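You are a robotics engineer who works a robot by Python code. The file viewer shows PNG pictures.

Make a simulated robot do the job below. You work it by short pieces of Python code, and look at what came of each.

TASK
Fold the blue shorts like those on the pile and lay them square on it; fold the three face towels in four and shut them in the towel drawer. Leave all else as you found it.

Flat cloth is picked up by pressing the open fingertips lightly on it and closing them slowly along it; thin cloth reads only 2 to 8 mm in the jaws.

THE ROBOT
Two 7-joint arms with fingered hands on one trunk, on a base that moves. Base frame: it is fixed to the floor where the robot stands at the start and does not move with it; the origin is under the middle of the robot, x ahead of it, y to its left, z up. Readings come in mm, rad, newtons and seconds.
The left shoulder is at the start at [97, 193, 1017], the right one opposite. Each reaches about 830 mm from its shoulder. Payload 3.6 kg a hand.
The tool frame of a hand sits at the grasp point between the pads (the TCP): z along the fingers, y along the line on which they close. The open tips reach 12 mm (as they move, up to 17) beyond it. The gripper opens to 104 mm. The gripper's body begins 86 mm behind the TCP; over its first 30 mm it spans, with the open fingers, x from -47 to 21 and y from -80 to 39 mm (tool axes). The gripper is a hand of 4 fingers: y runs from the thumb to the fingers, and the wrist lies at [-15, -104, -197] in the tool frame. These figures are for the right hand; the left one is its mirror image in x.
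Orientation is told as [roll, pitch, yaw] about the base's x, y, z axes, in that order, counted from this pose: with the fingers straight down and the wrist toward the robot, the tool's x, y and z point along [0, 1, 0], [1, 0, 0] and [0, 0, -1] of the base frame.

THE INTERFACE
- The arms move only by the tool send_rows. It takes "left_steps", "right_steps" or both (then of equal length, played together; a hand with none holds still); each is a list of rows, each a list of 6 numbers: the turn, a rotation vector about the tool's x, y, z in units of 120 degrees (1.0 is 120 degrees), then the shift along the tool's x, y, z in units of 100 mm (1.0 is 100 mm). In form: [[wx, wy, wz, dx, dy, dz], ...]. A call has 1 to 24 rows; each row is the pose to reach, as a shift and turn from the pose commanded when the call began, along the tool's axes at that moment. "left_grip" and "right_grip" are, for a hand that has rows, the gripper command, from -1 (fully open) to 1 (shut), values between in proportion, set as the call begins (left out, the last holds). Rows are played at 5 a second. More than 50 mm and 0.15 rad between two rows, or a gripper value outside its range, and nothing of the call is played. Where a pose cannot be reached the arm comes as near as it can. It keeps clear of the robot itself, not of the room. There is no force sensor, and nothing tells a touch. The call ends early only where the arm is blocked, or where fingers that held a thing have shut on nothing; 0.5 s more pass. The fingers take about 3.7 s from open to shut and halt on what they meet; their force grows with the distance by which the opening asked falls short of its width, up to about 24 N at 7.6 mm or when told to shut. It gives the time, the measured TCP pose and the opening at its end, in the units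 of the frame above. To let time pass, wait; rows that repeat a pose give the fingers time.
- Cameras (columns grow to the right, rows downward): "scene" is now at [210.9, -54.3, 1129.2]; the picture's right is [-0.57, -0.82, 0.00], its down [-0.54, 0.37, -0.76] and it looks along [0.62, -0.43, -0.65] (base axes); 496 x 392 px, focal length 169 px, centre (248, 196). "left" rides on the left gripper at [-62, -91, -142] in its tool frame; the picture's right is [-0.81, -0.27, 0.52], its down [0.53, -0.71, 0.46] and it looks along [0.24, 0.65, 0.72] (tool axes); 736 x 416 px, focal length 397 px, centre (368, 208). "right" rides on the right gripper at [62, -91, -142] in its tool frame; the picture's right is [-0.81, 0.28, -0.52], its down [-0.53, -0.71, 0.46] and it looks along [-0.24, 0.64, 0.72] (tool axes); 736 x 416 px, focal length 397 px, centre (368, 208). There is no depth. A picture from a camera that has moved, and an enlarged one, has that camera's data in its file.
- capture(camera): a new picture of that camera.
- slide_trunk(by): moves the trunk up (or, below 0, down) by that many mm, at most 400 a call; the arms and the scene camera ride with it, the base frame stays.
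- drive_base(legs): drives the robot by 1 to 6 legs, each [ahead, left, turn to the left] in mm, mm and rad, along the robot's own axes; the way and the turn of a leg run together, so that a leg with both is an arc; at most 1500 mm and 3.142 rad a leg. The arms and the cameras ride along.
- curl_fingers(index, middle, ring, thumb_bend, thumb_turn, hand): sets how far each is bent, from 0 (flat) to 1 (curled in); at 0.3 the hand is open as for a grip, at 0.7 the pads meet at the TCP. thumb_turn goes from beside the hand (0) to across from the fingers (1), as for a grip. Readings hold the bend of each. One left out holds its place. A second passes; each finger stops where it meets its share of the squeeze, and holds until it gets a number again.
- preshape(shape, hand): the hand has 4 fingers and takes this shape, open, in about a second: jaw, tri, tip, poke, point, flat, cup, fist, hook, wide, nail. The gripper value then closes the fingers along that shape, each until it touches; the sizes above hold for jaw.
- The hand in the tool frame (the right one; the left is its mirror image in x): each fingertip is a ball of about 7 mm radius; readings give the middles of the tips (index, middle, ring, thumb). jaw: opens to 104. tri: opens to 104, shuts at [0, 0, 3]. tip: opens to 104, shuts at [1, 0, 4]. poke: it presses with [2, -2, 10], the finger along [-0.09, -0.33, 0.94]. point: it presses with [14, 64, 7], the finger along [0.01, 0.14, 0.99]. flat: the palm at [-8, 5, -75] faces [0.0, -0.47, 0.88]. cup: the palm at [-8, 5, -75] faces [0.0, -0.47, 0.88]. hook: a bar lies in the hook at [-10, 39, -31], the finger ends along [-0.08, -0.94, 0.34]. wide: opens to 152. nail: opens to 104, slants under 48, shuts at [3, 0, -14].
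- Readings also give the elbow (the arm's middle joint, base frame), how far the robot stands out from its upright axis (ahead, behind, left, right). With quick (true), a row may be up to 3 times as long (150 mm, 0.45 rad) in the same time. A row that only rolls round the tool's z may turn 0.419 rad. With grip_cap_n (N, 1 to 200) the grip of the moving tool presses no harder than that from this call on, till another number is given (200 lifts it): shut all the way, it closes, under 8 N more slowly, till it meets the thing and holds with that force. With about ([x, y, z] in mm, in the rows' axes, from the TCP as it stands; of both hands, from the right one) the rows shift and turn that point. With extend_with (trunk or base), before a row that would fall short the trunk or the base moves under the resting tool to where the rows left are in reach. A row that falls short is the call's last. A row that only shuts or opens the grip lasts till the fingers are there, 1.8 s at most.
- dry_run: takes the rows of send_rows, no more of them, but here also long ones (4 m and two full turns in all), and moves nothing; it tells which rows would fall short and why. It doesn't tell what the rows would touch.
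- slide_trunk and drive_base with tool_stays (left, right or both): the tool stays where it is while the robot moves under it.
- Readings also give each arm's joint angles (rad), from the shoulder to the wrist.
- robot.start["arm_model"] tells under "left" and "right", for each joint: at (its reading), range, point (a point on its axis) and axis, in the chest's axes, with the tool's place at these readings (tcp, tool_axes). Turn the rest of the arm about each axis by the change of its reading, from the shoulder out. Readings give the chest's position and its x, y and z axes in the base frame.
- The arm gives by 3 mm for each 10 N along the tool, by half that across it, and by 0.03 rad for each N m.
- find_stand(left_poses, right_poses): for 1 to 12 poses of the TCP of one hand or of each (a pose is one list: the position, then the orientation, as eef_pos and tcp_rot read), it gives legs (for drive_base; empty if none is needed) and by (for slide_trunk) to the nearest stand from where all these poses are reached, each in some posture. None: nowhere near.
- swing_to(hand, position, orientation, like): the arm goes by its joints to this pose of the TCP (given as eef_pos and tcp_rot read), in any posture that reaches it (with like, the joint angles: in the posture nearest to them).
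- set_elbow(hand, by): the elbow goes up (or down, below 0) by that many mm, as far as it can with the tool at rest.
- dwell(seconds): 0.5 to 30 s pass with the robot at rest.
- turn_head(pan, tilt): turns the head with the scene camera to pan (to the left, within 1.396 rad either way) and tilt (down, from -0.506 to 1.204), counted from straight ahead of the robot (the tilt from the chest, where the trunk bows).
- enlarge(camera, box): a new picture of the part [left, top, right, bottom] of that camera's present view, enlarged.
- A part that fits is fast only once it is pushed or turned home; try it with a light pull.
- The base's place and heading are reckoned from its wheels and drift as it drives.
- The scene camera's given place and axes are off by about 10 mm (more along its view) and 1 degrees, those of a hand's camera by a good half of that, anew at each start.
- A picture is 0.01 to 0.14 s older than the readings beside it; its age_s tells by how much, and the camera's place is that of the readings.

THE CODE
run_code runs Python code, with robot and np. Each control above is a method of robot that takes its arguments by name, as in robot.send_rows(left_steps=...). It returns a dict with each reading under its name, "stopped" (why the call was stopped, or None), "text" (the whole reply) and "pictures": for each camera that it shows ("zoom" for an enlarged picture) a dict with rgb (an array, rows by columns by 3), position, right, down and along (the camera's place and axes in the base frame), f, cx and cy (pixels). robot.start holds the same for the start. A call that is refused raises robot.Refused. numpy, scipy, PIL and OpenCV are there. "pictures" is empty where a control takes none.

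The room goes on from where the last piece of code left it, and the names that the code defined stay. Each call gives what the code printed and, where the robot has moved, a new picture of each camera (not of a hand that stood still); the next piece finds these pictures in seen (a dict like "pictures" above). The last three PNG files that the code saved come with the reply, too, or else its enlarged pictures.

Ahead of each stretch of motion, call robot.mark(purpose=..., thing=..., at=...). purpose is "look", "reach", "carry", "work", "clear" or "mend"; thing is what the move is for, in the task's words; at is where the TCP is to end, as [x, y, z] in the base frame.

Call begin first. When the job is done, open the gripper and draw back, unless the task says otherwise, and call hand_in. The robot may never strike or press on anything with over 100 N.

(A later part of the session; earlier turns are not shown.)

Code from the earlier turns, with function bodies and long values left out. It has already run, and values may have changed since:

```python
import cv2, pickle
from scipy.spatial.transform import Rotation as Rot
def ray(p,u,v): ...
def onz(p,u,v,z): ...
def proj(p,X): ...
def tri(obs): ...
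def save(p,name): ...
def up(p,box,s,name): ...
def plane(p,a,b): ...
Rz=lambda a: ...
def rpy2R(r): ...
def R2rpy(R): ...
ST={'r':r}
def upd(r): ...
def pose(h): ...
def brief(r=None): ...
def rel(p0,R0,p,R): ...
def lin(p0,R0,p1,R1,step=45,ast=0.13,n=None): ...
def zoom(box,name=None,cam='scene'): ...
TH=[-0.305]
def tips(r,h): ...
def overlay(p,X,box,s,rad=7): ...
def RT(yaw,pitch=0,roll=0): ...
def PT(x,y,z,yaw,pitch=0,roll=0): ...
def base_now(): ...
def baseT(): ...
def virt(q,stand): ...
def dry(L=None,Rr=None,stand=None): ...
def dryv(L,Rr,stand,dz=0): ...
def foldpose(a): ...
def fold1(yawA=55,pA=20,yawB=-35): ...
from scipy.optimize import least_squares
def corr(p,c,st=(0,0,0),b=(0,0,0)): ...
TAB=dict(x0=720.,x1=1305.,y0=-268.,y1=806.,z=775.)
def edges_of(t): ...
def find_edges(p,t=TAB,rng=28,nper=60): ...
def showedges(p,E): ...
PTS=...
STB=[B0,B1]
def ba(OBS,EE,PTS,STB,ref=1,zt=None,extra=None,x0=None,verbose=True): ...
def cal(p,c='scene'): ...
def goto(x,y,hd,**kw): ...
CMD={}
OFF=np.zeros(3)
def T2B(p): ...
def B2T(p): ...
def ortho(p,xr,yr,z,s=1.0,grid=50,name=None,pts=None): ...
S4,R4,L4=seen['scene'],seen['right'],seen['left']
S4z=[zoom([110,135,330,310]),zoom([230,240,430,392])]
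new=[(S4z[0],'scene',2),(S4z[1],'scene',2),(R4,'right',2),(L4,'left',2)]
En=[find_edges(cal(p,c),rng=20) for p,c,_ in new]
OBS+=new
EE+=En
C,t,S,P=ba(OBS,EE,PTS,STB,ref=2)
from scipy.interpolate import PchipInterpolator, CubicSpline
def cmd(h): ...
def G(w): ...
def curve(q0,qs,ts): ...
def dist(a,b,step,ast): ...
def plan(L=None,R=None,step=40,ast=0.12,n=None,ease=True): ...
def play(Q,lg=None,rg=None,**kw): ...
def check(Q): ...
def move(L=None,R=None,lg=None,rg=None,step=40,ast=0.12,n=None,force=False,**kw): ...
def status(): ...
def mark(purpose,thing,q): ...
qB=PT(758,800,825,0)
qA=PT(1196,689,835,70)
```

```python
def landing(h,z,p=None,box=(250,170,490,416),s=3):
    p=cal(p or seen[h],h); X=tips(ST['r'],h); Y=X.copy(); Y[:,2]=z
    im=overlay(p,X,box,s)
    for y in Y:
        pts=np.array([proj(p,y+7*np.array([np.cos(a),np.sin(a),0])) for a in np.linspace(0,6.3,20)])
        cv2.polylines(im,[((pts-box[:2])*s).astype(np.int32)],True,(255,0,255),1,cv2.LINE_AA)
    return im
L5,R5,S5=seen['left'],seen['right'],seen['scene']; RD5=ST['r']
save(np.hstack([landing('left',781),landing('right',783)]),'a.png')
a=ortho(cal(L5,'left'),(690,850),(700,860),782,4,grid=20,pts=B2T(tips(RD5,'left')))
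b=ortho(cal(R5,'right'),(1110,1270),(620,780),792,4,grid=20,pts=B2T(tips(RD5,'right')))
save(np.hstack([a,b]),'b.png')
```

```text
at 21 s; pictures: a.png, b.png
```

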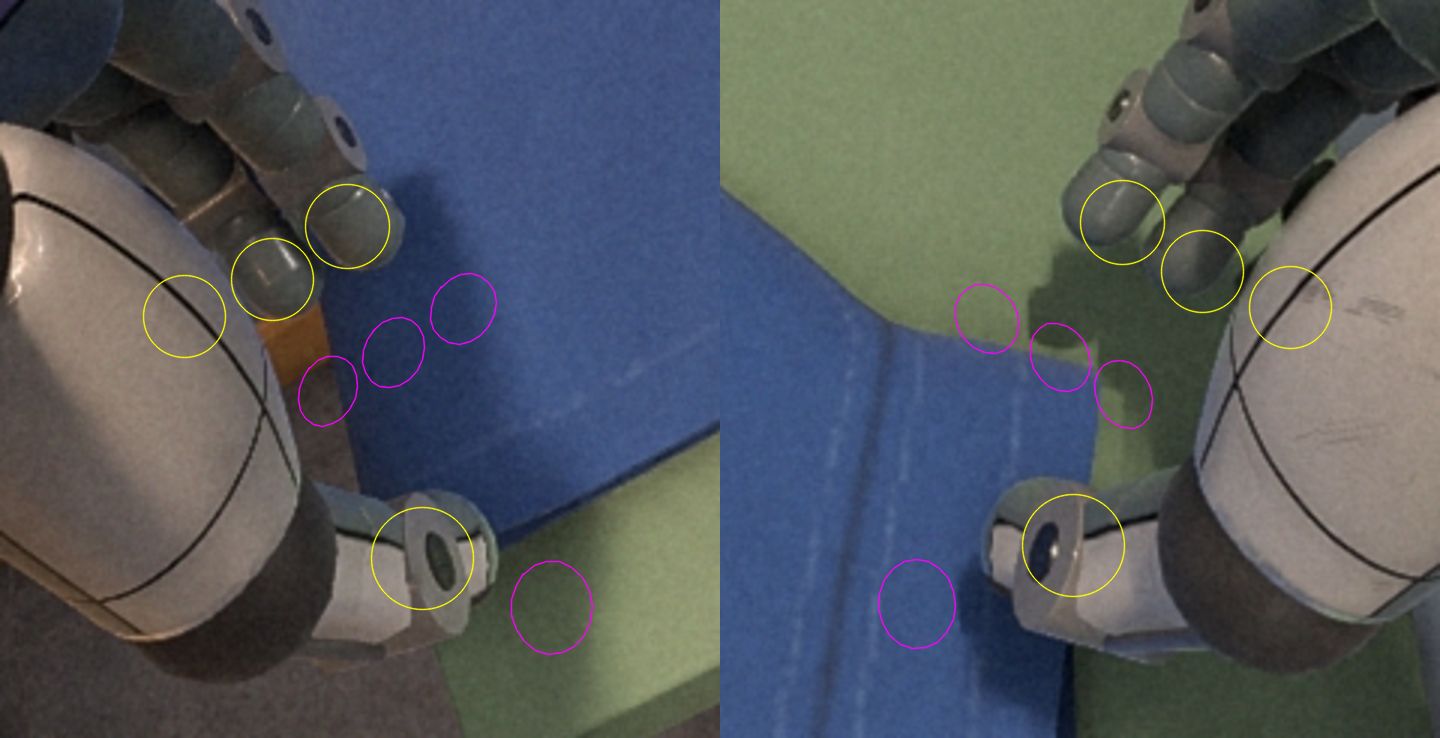

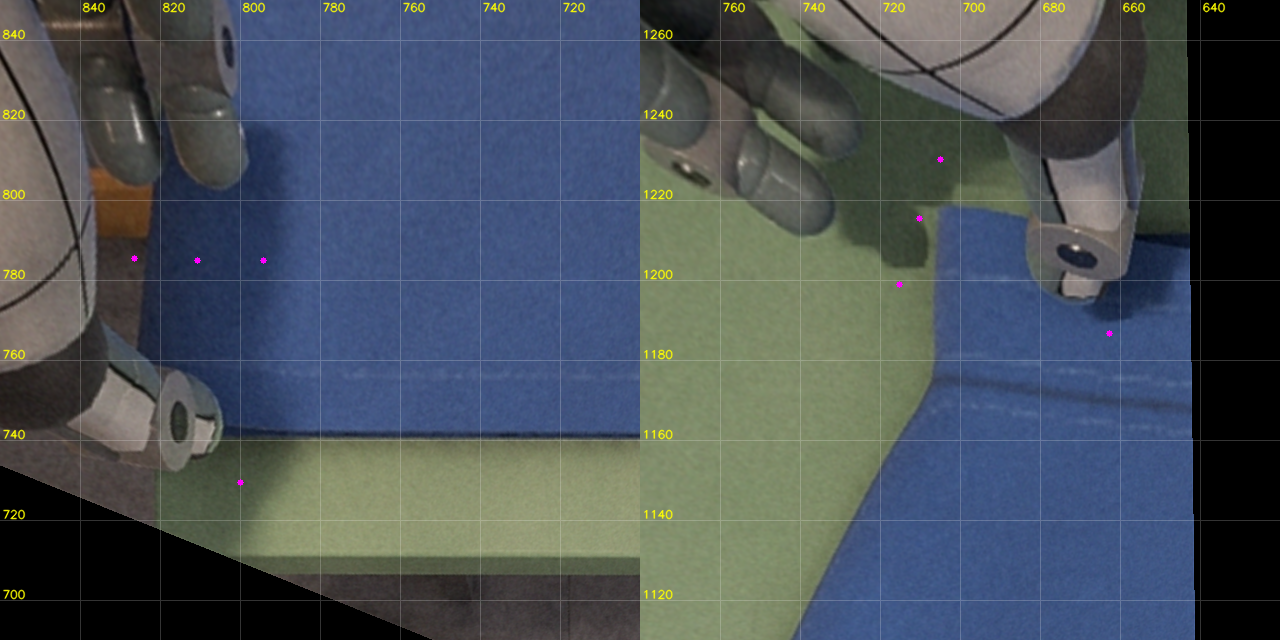

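```python
def fing():
    r=ST['r']; print('L',r['left_fingertips'],r['left_bend'],r['left_tcp_rot']); print('R',r['right_fingertips'],r['right_bend'],r['right_tcp_rot'])
mark('reach','the blue shorts',PT(759,798,790,0))
move(L=[PT(759,798,795,0)],R=[PT(1196,693,795,70)],step=12); fing()
move(L=[PT(759,798,790,0)],R=[PT(1196,693,790,70)],n=2); fing()
```

```text
left: T[758.8 798.1 795. ] err[-0.2  0.1  0. ] w=39.6 tipz[791.3 790.7 795.  792.4] elbow[371.2 781.2 941. ]
right: T[1195.2  692.8  794.8] err[-0.8 -0.2 -0.2] w=41.4 tipz[790.7 790.  794.4 793. ] elbow[ 950.   412.3 1036. ]
L [[-5.5, 27.2, 3.7], [10.9, 27.1, 4.4], [26.8, 27.6, 0.1], [0.2, -28.3, 2.5]] [0.55, 0.55, 0.55, 0.55, 1.0] [0.002, -0.002, -0.328]
R [[6.2, 26.5, 4.0], [-11.0, 27.3, 4.7], [-26.7, 27.3, 0.3], [-0.2, -27.2, 1.9]] [0.55, 0.54, 0.54, 0.53, 1.0] [0.0, 0.002, 0.895]
left: T[759.2 798.  792.7] err[ 0.2 -0.   2.7] w=39.8 tipz[789.  788.6 792.9 789.9] elbow[370.5 779.9 940. ]
right: T[1195.9  693.1  793.9] err[-0.1  0.1  3.9] w=39.6 tipz[789.8 789.1 793.5 790.4] elbow[ 947.1  420.8 1044. ]
L [[-6.3, 25.5, 3.9], [10.9, 27.1, 4.4], [26.8, 27.6, 0.1], [0.2, -28.3, 2.5]] [0.55, 0.55, 0.55, 0.55, 1.0] [0.003, -0.009, -0.328]
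R [[6.2, 26.5, 4.0], [-11.0, 27.3, 4.7], [-26.7, 27.3, 0.3], [-0.1, -27.6, 3.6]] [0.55, 0.54, 0.54, 0.56, 1.0] [0.0, 0.004, 0.895]
at 24 s; pictures: scene, right, left
```

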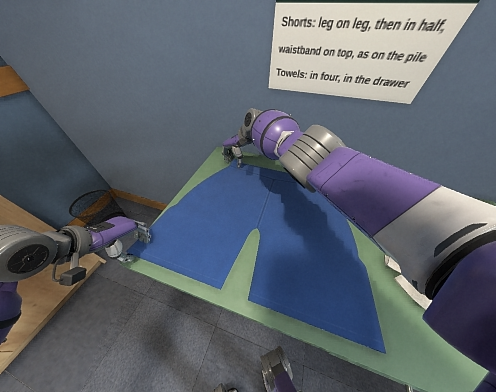

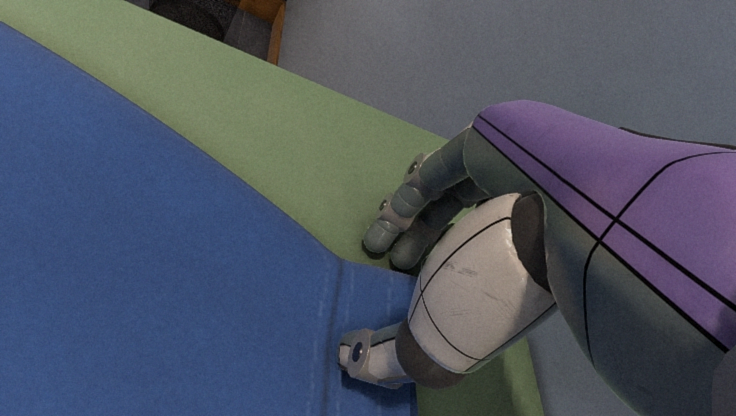

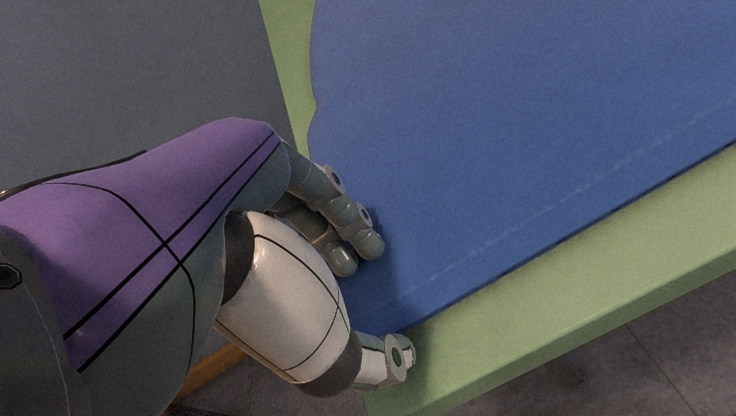

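```python
move(L=[PT(759,798,789,0,4)],R=[PT(1196,693,790,70,-3)],n=2); fing()
a=zoom([310,200,450,400],cam='left'); b=zoom([310,200,450,400],cam='right'); save(np.hstack([a['rgb'],b['rgb']]),'a.png')
```

```text
left: T[759.2 798.3 793.3] err[0.2 0.3 4.3] w=41.7 tipz[791.2 790.7 795.  788. ] elbow[359.2 776.1 939. ]
right: T[1194.9  691.9  792.7] err[-1.1 -1.1  2.7] w=42.0 tipz[788.  787.4 791.9 790.8] elbow[ 942.9  433.1 1058. ]
L [[-7.1, 28.3, 4.0], [10.9, 27.1, 4.4], [26.8, 27.6, 0.1], [-1.4, -27.6, 3.5]] [0.54, 0.54, 0.55, 0.54, 1.0] [0.0, -0.066, -0.326]
R [[6.2, 26.5, 4.0], [-11.0, 27.3, 4.7], [-26.7, 27.3, 0.3], [-0.2, -27.3, 2.6]] [0.55, 0.54, 0.54, 0.52, 1.0] [-0.005, 0.024, 0.895]
at 25 s; pictures: scene, left, a.png
```

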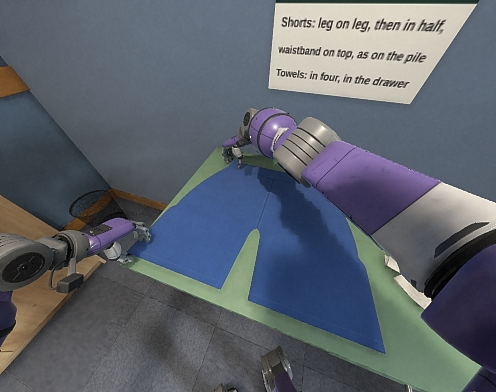

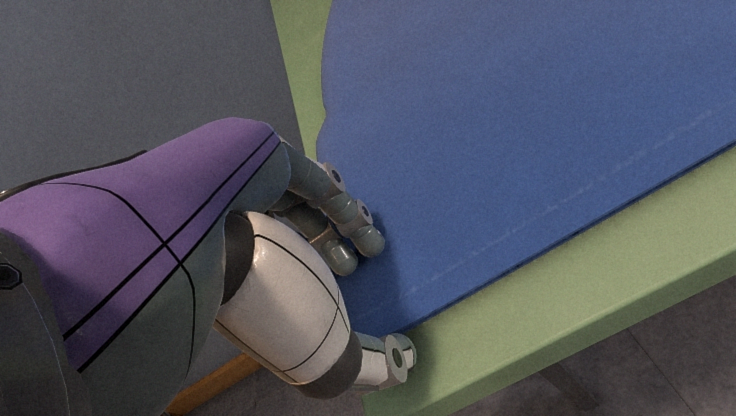

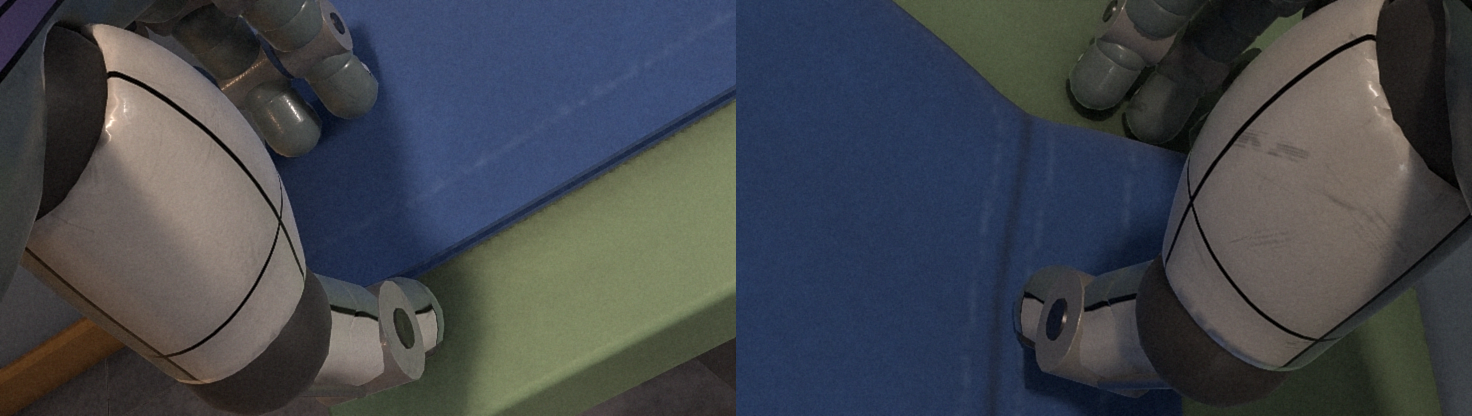

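```python
def dirv(a): return np.array([np.cos(np.radians(a)),np.sin(np.radians(a))])
mark('work','the blue shorts',PT(779,798,790,0))
move(L=[PT(759,798,790,0,1)],R=[PT(1196,693,789.5,70,-3)],n=1)
e=np.array([1196,693])-19*dirv(70)
Q=plan(L=[PT(778,798,790.5,0,1)],R=[PT(*e,790,70,-3)],n=7)
for h in Q: Q[h]+= [Q[h][-1]]*3
play(Q,lg=1,rg=1); fing()
```

```text
left: T[759.5 798.3 792.6] err[0.5 0.3 2.6] w=39.1 tipz[788.6 788.8 793.2 788. ] elbow[367.7 779.  940. ]
right: T[1194.6  692.4  793.1] err[-1.4 -0.6  3.6] w=40.5 tipz[788.4 787.7 792.2 790.9] elbow[ 943.9  430.3 1055. ]
left: T[778.7 797.5 794.1] err[ 0.7 -0.5  3.6] w=0.0 tipz[789.1 788.9 793.7 789.9] elbow[387.6 779.4 935. ]
right: T[1187.7  674.7  794.2] err[-1.8 -0.4  4.2] w=0.0 tipz[788.7 789.4 793.2 790.8] elbow[ 959.   376.3 1015. ]
L [[-5.0, 4.9, 5.1], [11.3, 3.2, 5.3], [26.4, -2.0, 0.4], [1.9, -10.1, 4.0]] [0.68, 0.71, 0.72, 0.7, 1.0] [0.003, -0.024, -0.328]
R [[6.0, 5.2, 5.4], [-13.6, 4.9, 4.7], [-27.9, -0.3, 1.1], [-1.9, -10.2, 3.6]] [0.68, 0.7, 0.72, 0.7, 1.0] [-0.003, 0.021, 0.894]
at 28 s; pictures: scene, right, left
```

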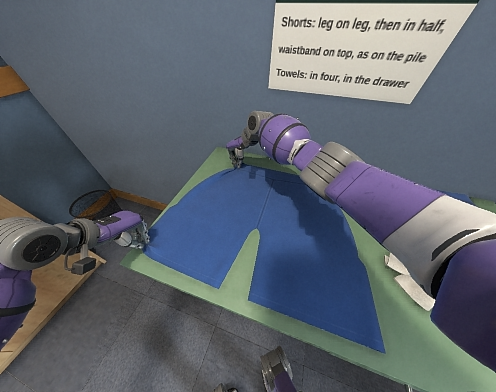

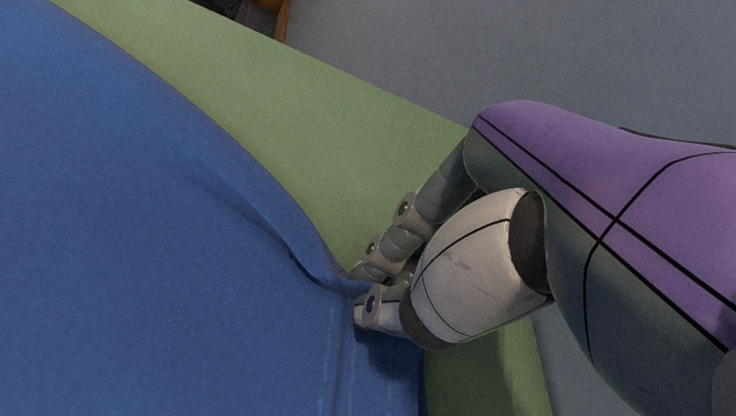

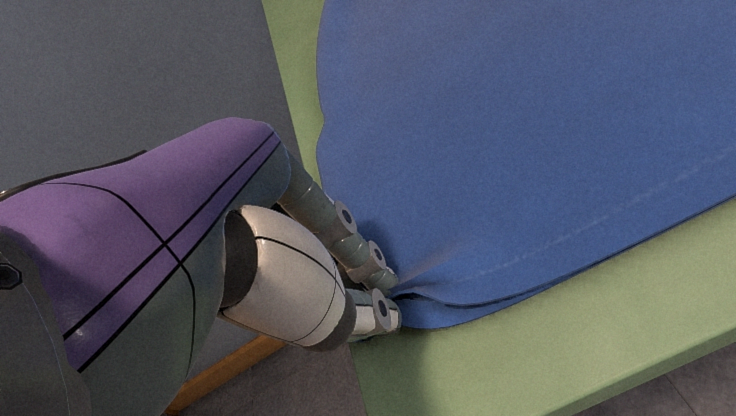

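```python
a=zoom([310,220,530,370],cam='left'); b=zoom([250,220,470,370],cam='right'); save(np.hstack([a['rgb'],b['rgb']]),'a.png'); print(ST['r']['text'][:600])
```

```text
clock: 27.7
left_eef_pos: [993.2, 505.8, 794.1]
left_tcp_rot: [0.003, -0.024, -0.328]
left_width: 0.0
left_shape: jaw
left_bend: [0.68, 0.71, 0.72, 0.7, 1.0]
left_fingertips: [[-5.0, 4.9, 5.1], [11.3, 3.2, 5.3], [26.4, -2.0, 0.4], [1.9, -10.1, 4.0]]
left_joint angles: [1.087, 0.742, -0.679, 1.895, 0.949, -1.147, -0.04]
left_elbow: [617.0, 614.0, 935.0]
right_eef_pos: [1341.3, 258.4, 794.2]
right_tcp_rot: [-0.003, 0.021, 0.894]
right_width: 0.0
right_shape: jaw
right_bend: [0.68, 0.7, 0.72, 0.7, 1.0]
right_fingertips: [[6.0, 5.2, 5.4], [-13.6, 4.9, 4.7], [-27.9, -0.3, 1.1], [-1.9, -10.2, 3.6]]
at 28 s; pictures: a.png
```

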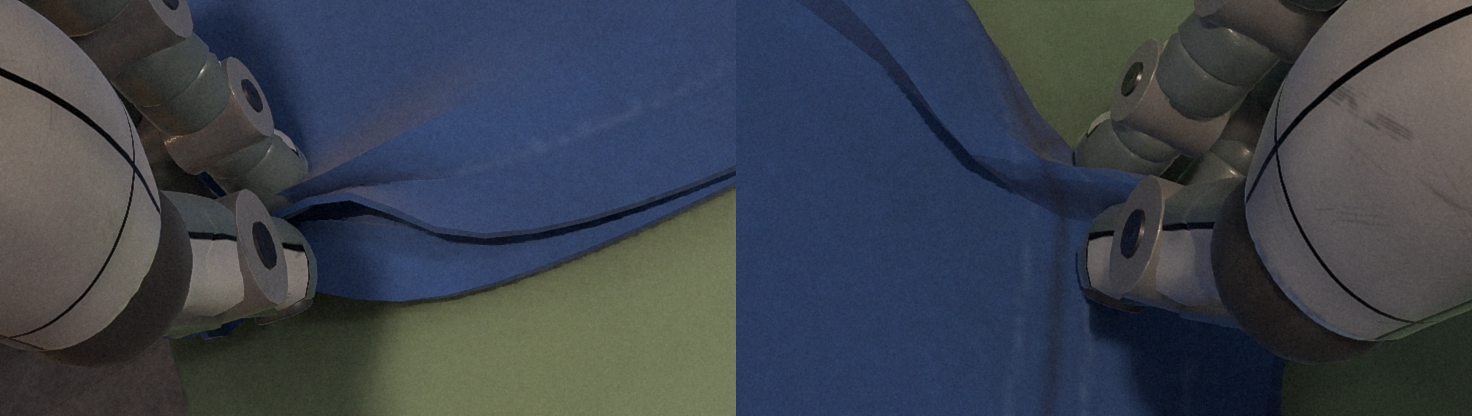

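```python
mark('work','the blue shorts',PT(778,785,860,0))
move(L=[PT(778,796,815,0),PT(778,785,860,-8)],R=[PT(1190,674,808,70),PT(1190,668,830,72,5)],step=15); fing()
```

```text
left: T[778.5 785.3 859.7] err[ 0.5  0.3 -0.3] w=0.0 tipz[855.2 854.4 859.4 855.9] elbow[404.3 798.7 959. ]
right: T[1188.6  666.3  829.4] err[-1.4 -1.7 -0.6] w=0.0 tipz[824.6 822.6 828.4 824.6] elbow[968.1 327.6 998. ]
L [[-8.0, 2.3, 4.5], [14.4, 3.6, 5.4], [26.4, -2.0, 0.4], [2.9, -7.1, 3.8]] [0.7, 0.71, 0.72, 0.7, 1.0] [0.004, -0.003, -0.464]
R [[6.0, 5.2, 5.4], [-7.9, 5.5, 7.5], [-27.9, -0.3, 1.1], [-0.5, -9.4, 3.7]] [0.68, 0.69, 0.72, 0.7, 1.0] [-0.005, -0.117, 0.93]
at 29 s; pictures: scene, right, left
```

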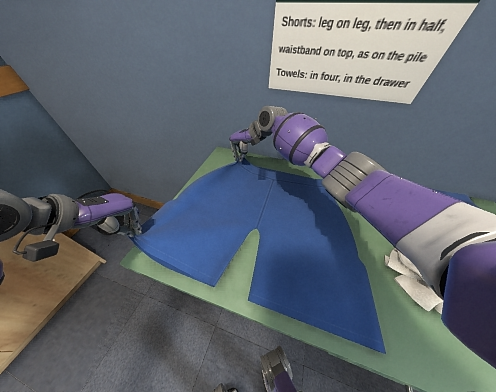

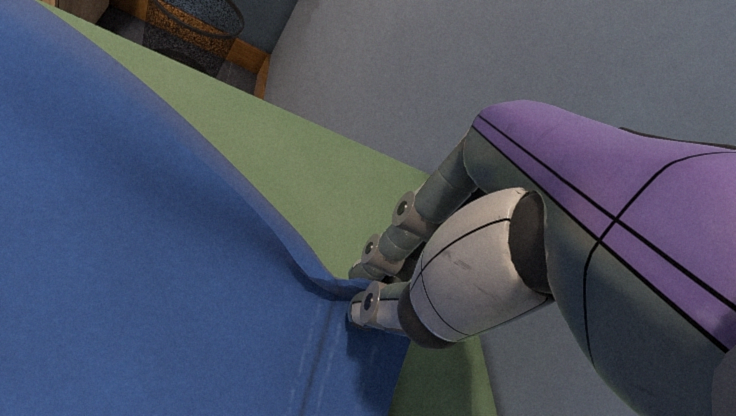

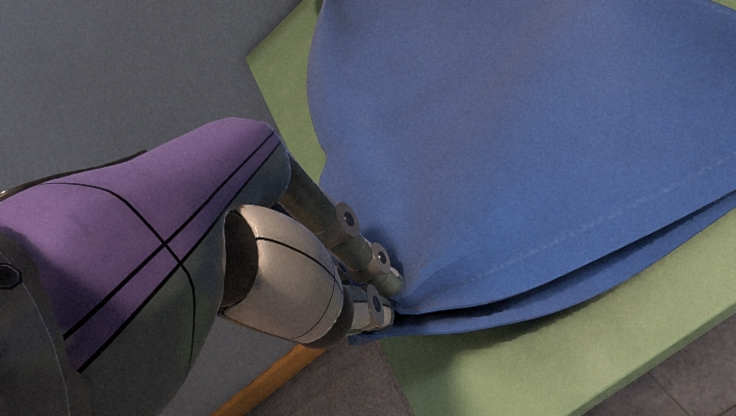

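```python
mark('work','the blue shorts',PT(766,360,1000,0))
move(L=[PT(772,745,935,-15),PT(767,690,983,-22),PT(767,642,1000,-25)],R=[PT(1192,662,848,72,9),PT(1194,656,863,70,12),PT(1195,650,872,68,15)],step=25)
Sa=zoom([60,100,420,384],'a.png')
(bx,by),hd=baseT()
goto(bx,by-280,hd); status()
```

```text
left: T[767.1 642.1 999.8] err[ 0.1  0.1 -0.2] w=0.0 tipz[995.2 994.4 999.5 996.9] elbow[ 493.4  816.2 1008. ]
right: T[1191.9  646.7  872. ] err[-3.1 -3.3  0. ] w=0.0 tipz[868.  867.7 870.8 867.2] elbow[968.6 272.9 984. ]
drive None (array([497.1,  74. ]), np.float64(44.42212600955232))
left: T[764.1 372.1 999.7] err[0. 0. 0.] w=0.0 tipz[995.1 994.3 999.4 996.8] elbow[ 490.8  546.2 1008. ]
right: T[1189.1  375.6  871.6] err[0. 0. 0.] w=0.0 tipz[867.6 867.3 870.4 866.8] elbow[964.2   2.2 984. ]
at 35 s; pictures: scene, right, left, a.png
```

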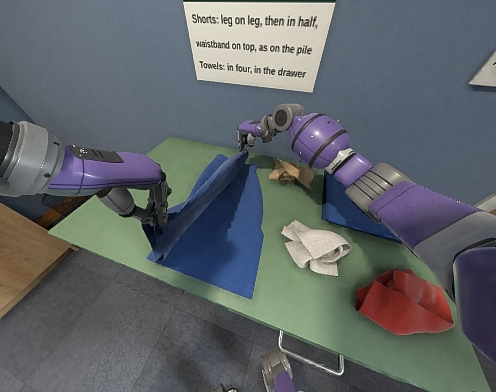

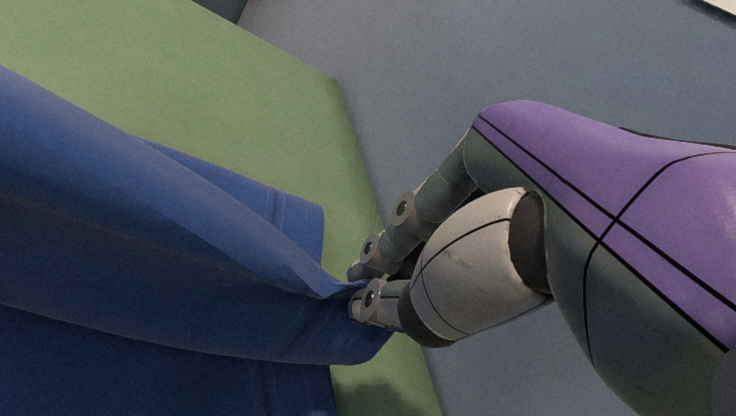

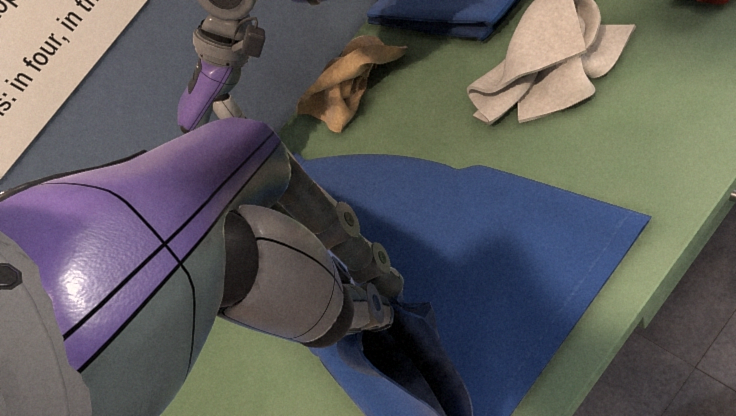

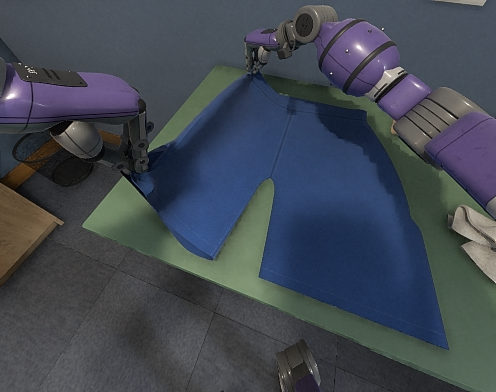

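```python
def locate(pics,rng=20,verbose=True):
    """pics: calibrated pictures. Fit TH and OFF to the table edges."""
    global OFF
    for it,rg in enumerate((rng,10)):
        E=[find_edges(p,rng=rg) for p in pics]
        pts=np.array([onz(p,u,v,TAB['z']) for p,e in zip(pics,E) for n,u,v in e]); ns=[n for e in E for n,u,v in e]
        ax=np.array([0 if n in('front','back') else 1 for n in ns]); val=np.array([TAB[dict(front='x0',back='x1',right='y0',left='y1')[n]] for n in ns])
        Tp=B2T(pts); c=np.array([1000,300,0.])
        def f(x):
            q=(Tp-c)@Rz(x[2]/500).T+c+[x[0],x[1],0]
            return np.r_[q[np.arange(len(q)),ax]-val,x/15]
        s=least_squares(f,np.zeros(3),loss='cauchy',f_scale=1.5); x=s.x
        newc=T2B(c); TH[0]-=x[2]/500; OFF=newc-Rz(TH[0])@(c+[x[0],x[1],0]); OFF[2]=0
        if verbose: print('locate',x*[1,1,57.3/500],{k:ns.count(k) for k in set(ns)},'med',round(float(np.median(abs(s.fun))),2))
def zbox(xr,yr,z=(780,820),pad=4):
    p=seen['scene'] if 'scene' in seen else None
    p=cal(robot.capture(camera='scene')['pictures']['scene'])
    uv=proj(p,T2B([[x,y,k] for x in xr for y in yr for k in z]))
    lo=np.maximum(uv.min(0)-pad,0); hi=np.minimum(uv.max(0)+pad,[496,392])
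    return [int(lo[0]),int(lo[1]),int(hi[0]),int(hi[1])]
def zs(xr,yr,z=(780,820)): return cal(zoom(zbox(xr,yr,z)))
S6z=[cal(zoom([40,125,280,310])),cal(zoom([200,140,460,392]))]
locate(S6z); status()
save(S6z[0],'a.png'); ortho(S6z,(690,1320),(100,620),782,1.3,name='b.png')
```

```text
locate [-0.6 -4.5  0.2] {'back': 41, 'right': 9, 'left': 33, 'front': 57} med 0.57
locate [ 0.1  0.1 -0. ] {'back': 25, 'right': 13, 'left': 33, 'front': 61} med 0.49
left: T[763.4 366.9 999.7] err[0. 0. 0.] w=0.0 tipz[995.1 994.3 999.4 996.8] elbow[ 489.6  540.2 1008. ]
right: T[1188.4  371.8  871.6] err[0. 0. 0.] w=0.0 tipz[867.6 867.3 870.4 866.8] elbow[964.7  -2.3 984. ]
at 35 s; pictures: a.png, b.png
```

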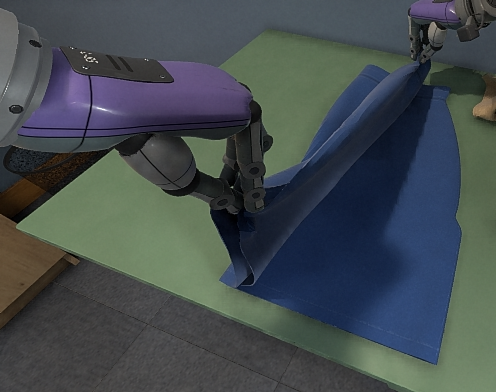

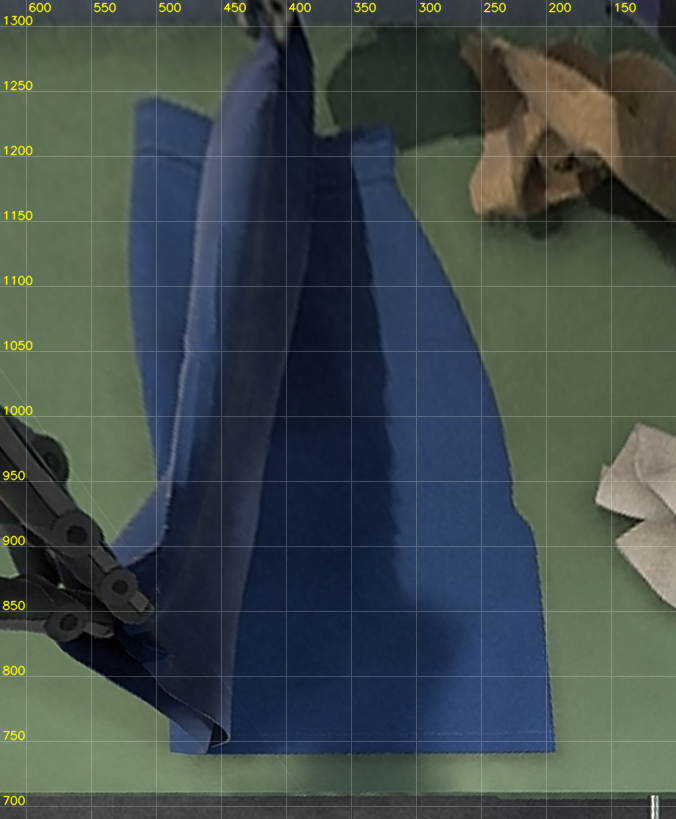

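```python
zoom([120,190,210,280],'a.png'); zoom([300,240,560,416],'b.png',cam='left')
```

```text
at 35 s; pictures: a.png, b.png
```

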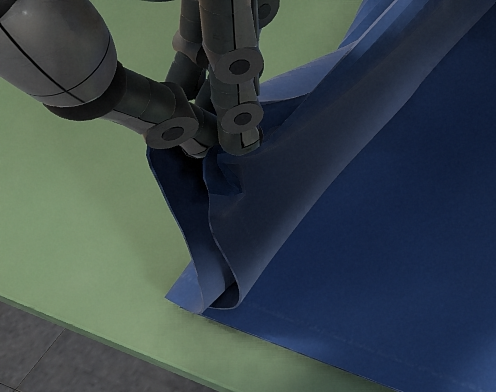

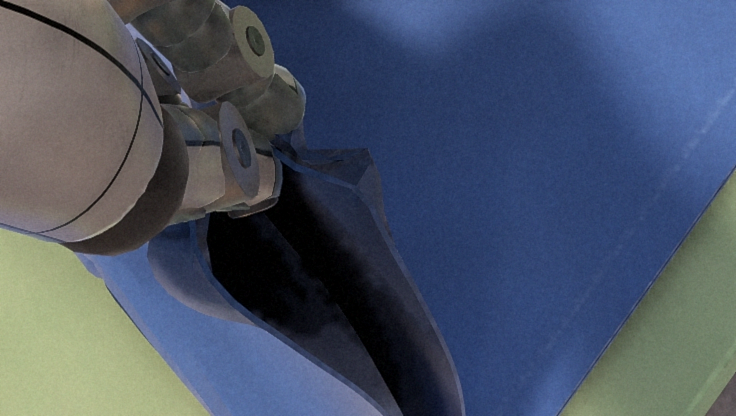

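```python
mark('work','the blue shorts',PT(752,213,808,0))
move(L=[PT(758,290,950,-28,0,5),PT(754,235,870,-30,0,12),PT(752,213,810,-30,0,18)],R=[PT(1192,350,853,68,19),PT(1193,331,828,68,23),PT(1193,322,807,68,25)],step=25)
S7z=[cal(zoom([140,130,300,320]))]; save(S7z[0],'a.png')
ortho(S7z,(690,1320),(100,620),786,1.3,name='b.png')
```

```text
left: T[753.  212.8 811.4] err[ 1.  -0.2  1.4] w=0.0 tipz[805.9 811.6 819.3 809.6] elbow[499.5 455.8 899. ]
right: T[1191.5  320.7  807.6] err[-1.5 -1.3  0.6] w=0.0 tipz[804.4 804.9 806.4 801.9] elbow[938.3 -57.8 947. ]
at 38 s; pictures: scene, right, left, a.png, b.png
```

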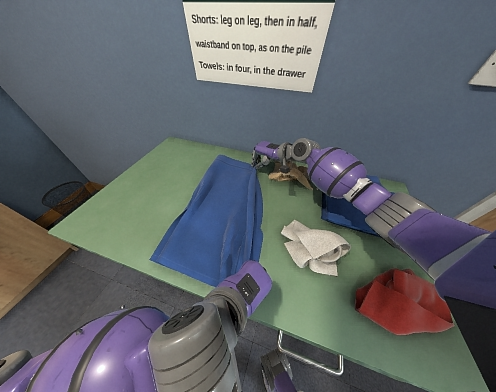

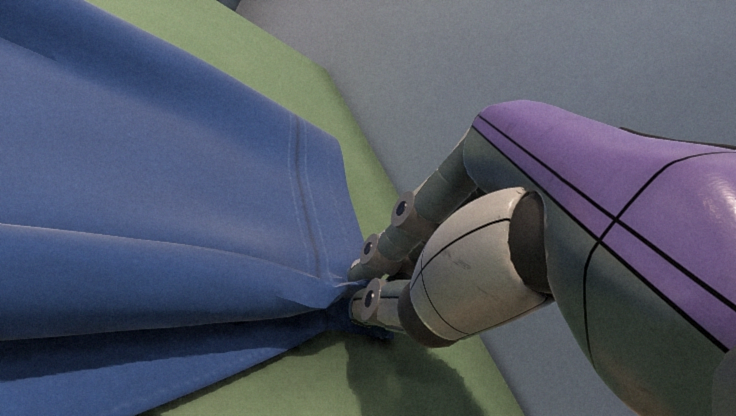

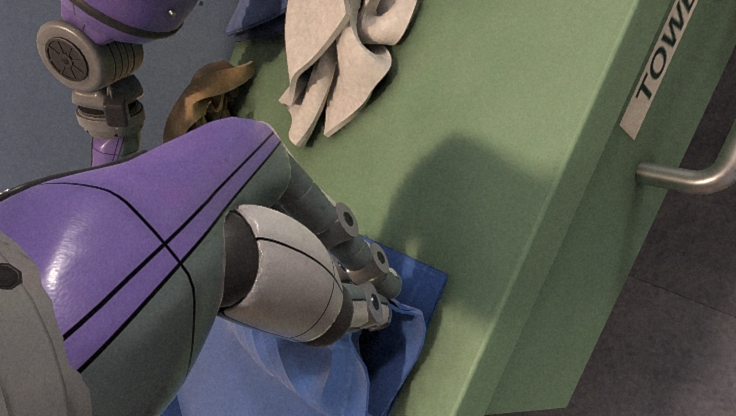

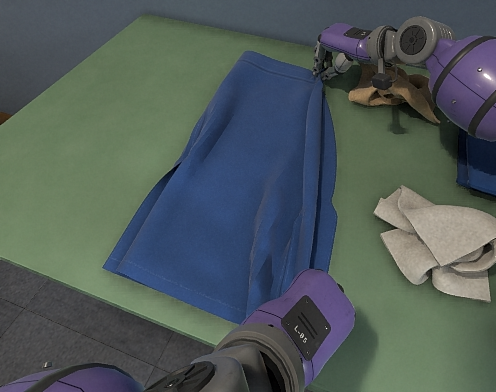

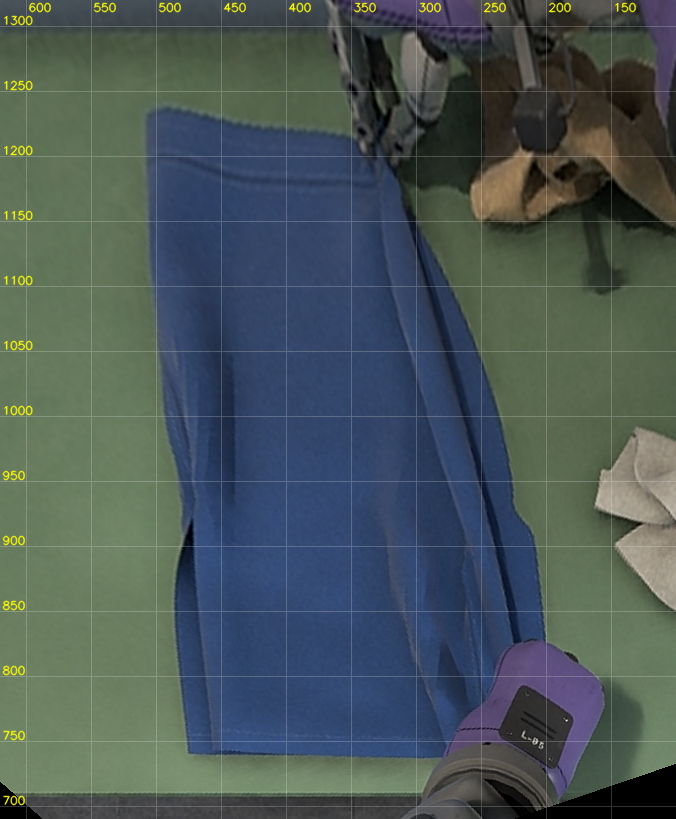

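```python
mark('clear','the blue shorts',PT(640,560,930,0))
Q=plan(L=[PT(750,208,812,-30,0,18)],R=[PT(1192,317,811,68,25)],n=5)
play(Q,lg=G(36),rg=G(36))
move(L=[PT(745,190,850,-28,0,15),PT(735,260,920,-15,0,5),PT(660,600,940,20)],R=[PT(1187,298,845,68,22),PT(1160,240,910,60,12),PT(1080,90,950,45,5)],step=35)
S8z=[cal(zoom([140,130,300,320]))]; save(S8z[0],'a.png')
ortho(S8z,(690,1320),(100,620),786,1.3,name='b.png')
```

```text
left: T[749.7 206.9 812.3] err[-0.3 -1.1  0.3] w=36.9 tipz[806.6 811.9 820.3 809.4] elbow[502.  451.4 897. ]
right: T[1192.   316.4  810.8] err[ 0.  -0.6 -0.2] w=37.5 tipz[818.3 818.  822.6 797.8] elbow[938.  -63.2 948. ]
NOT MOVED: left hand would fall short: row 2, 3, 4, 5, 6, 7, 8, 9, 10, 11, 12, 13, 14, 15, 16 (row 2: joint 4 at its end (1 is at the shoulder); short by 10.0 mm and 0.017 rad; another posture of the arm reaches the last pose
at 39 s; pictures: scene, right, left, a.png, b.png
```

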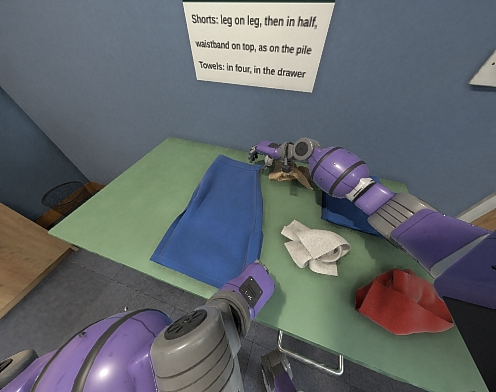

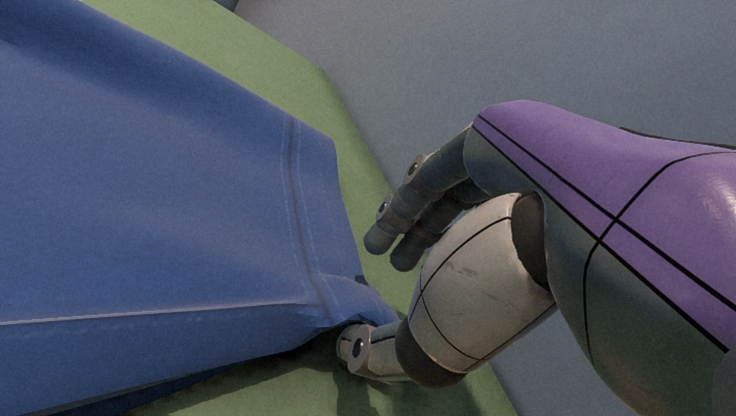

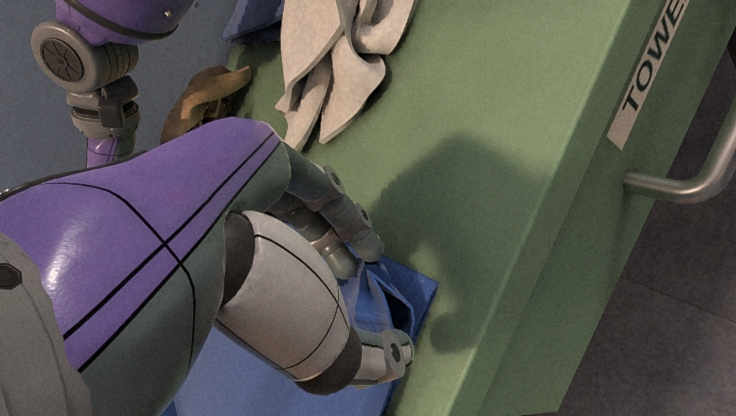

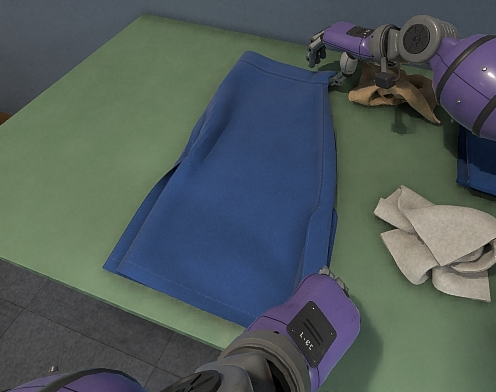

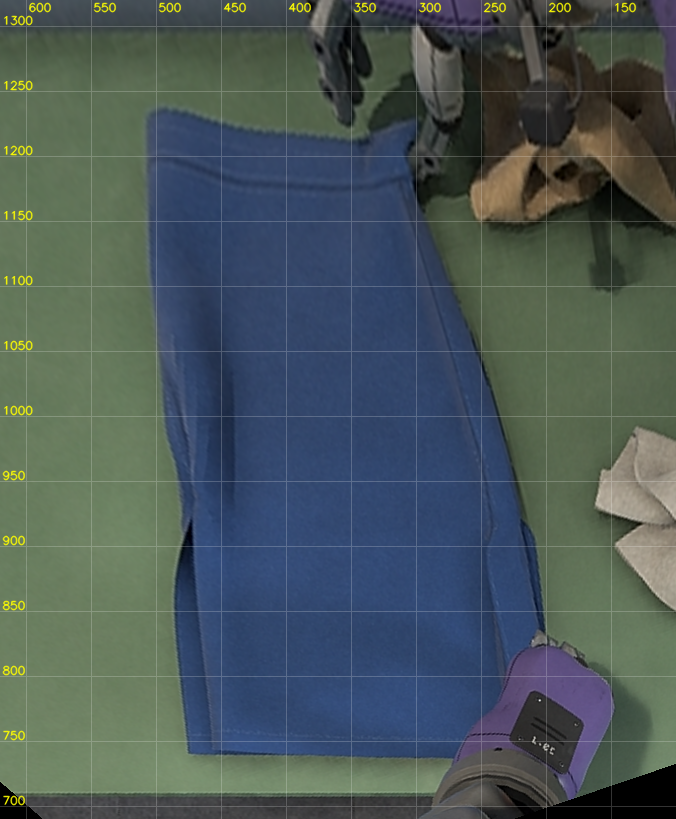

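```python
mark('clear','the blue shorts',PT(780,640,930,0))
move(L=[PT(765,200,845,-30,0,10),PT(810,290,910,-25,0,0),PT(780,640,930,5)],R=[PT(1187,303,838,68,22),PT(1160,250,905,60,12),PT(1080,90,950,45,5)],step=35)
S8z=[cal(zoom([140,130,300,320]))]; save(S8z[0],'a.png')
ortho(S8z,(690,1320),(100,620),786,1.3,name='b.png')
```

```text
left: T[779.9 638.7 930. ] err[-0.1 -1.3  0. ] w=36.9 tipz[926.  926.2 929.7 927. ] elbow[ 427.6  548.5 1009. ]
right: T[1079.1   88.8  950.4] err[-0.9 -1.2  0.4] w=37.6 tipz[949.  948.7 953.1 945.7] elbow[ 870.7 -237.3 1253. ]
at 43 s; pictures: scene, right, left, a.png, b.png
```

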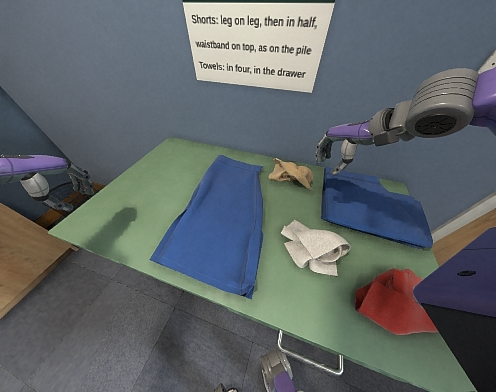

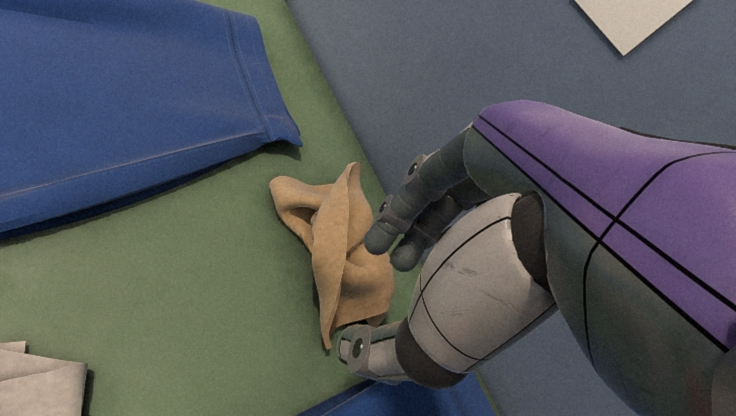

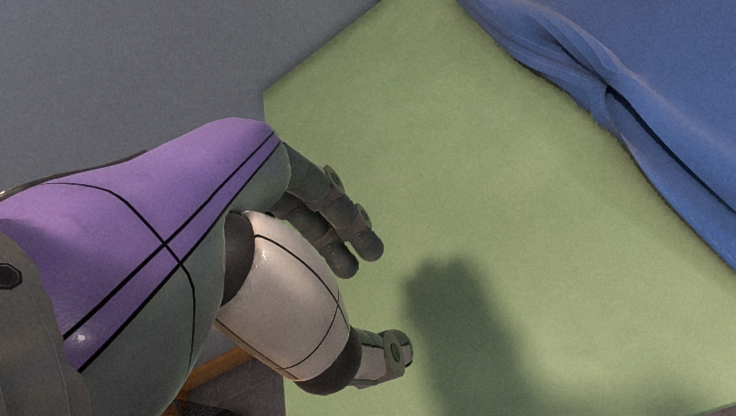

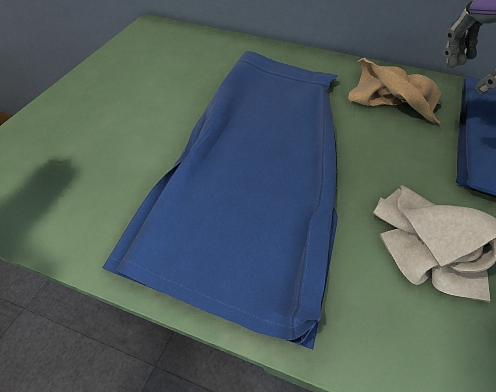

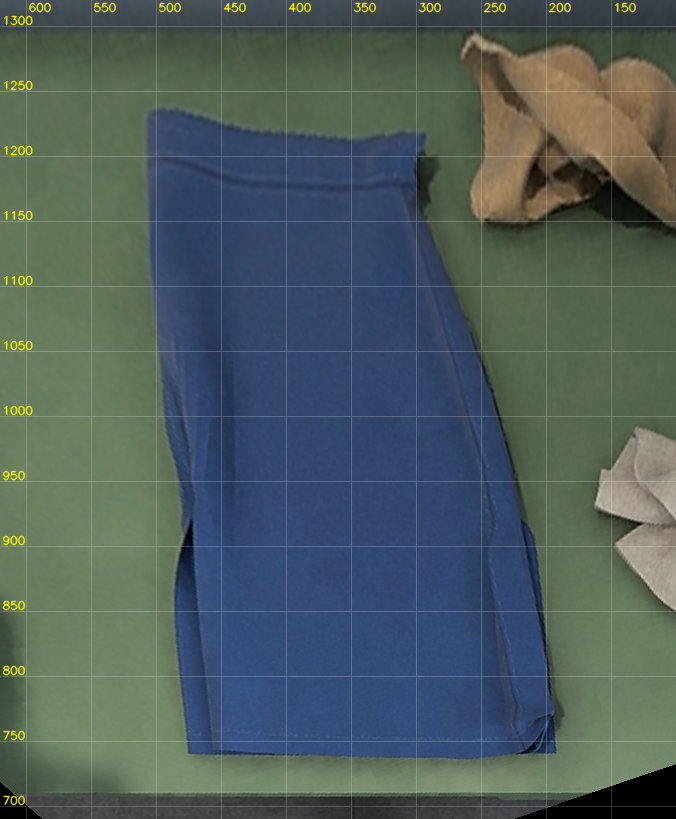

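```python
a=zoom([215,250,275,305]); b=zoom([225,195,290,255]); c=zoom([150,185,225,260]); save(np.hstack([a['rgb'],b['rgb'],c['rgb']]),'a.png')
a=zoom([0,60,320,250],cam='right'); b=zoom([440,0,736,280],cam='left'); save(np.hstack([a['rgb'],b['rgb']]),'b.png')
R8,L8=seen['right'],seen['left']
```

```text
at 43 s; pictures: a.png, b.png
```

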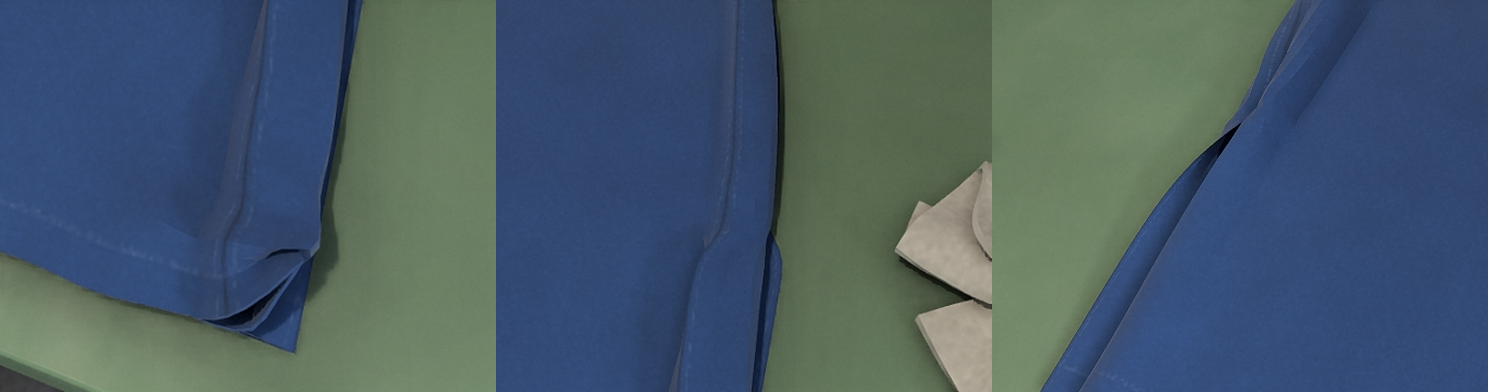

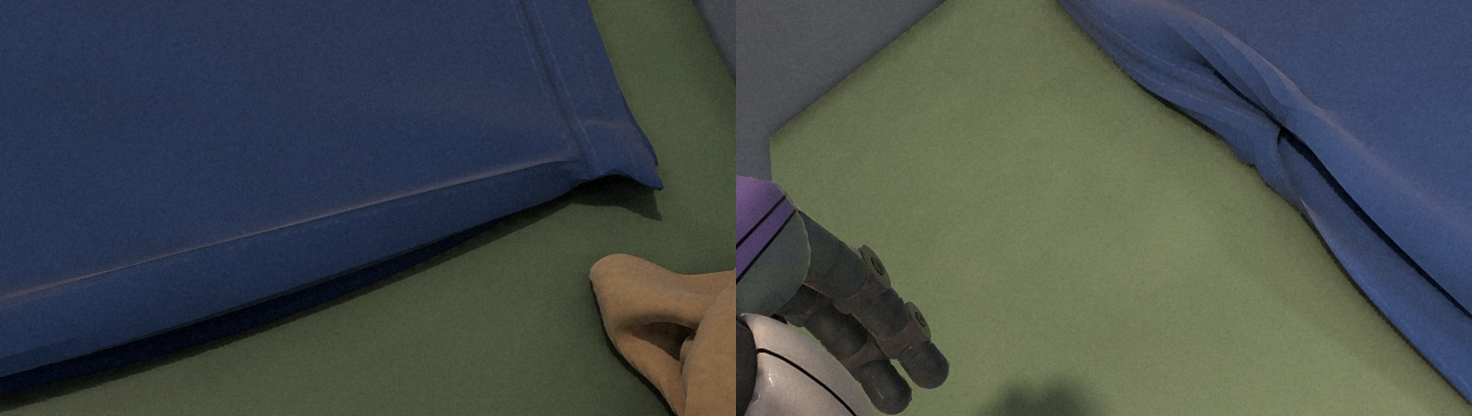

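```python
mark('reach','the blue shorts',PT(965,450,830,0))
goto(525,345,0)
upd(robot.turn_head(pan=-0.15,tilt=0.85)); status()
S9z=[cal(zoom([60,120,300,310])),cal(zoom([230,130,470,320]))]
locate(S9z)
ortho(S9z,(690,1320),(-300,620),786,1.2,name='a.png')
```

```text
drive None (array([527.6, 342.7]), np.float64(-0.026612426965409917))
left: T[1127.9  550.3  930. ] err[0. 0. 0.] w=36.9 tipz[926.  926.1 929.6 927. ] elbow[ 813.2  731.2 1009. ]
right: T[957.6 -52.1 950.3] err[0. 0. 0.] w=37.6 tipz[948.9 948.6 953.  945.6] elbow[ 580.6 -140.  1253. ]
locate [-2.7  4.5 -0.1] {'back': 59, 'right': 23, 'left': 24} med 0.63
locate [-0.1 -0.  -0.1] {'back': 58, 'right': 24, 'left': 27, 'front': 2} med 0.64
at 47 s; pictures: scene, right, left, a.png
```

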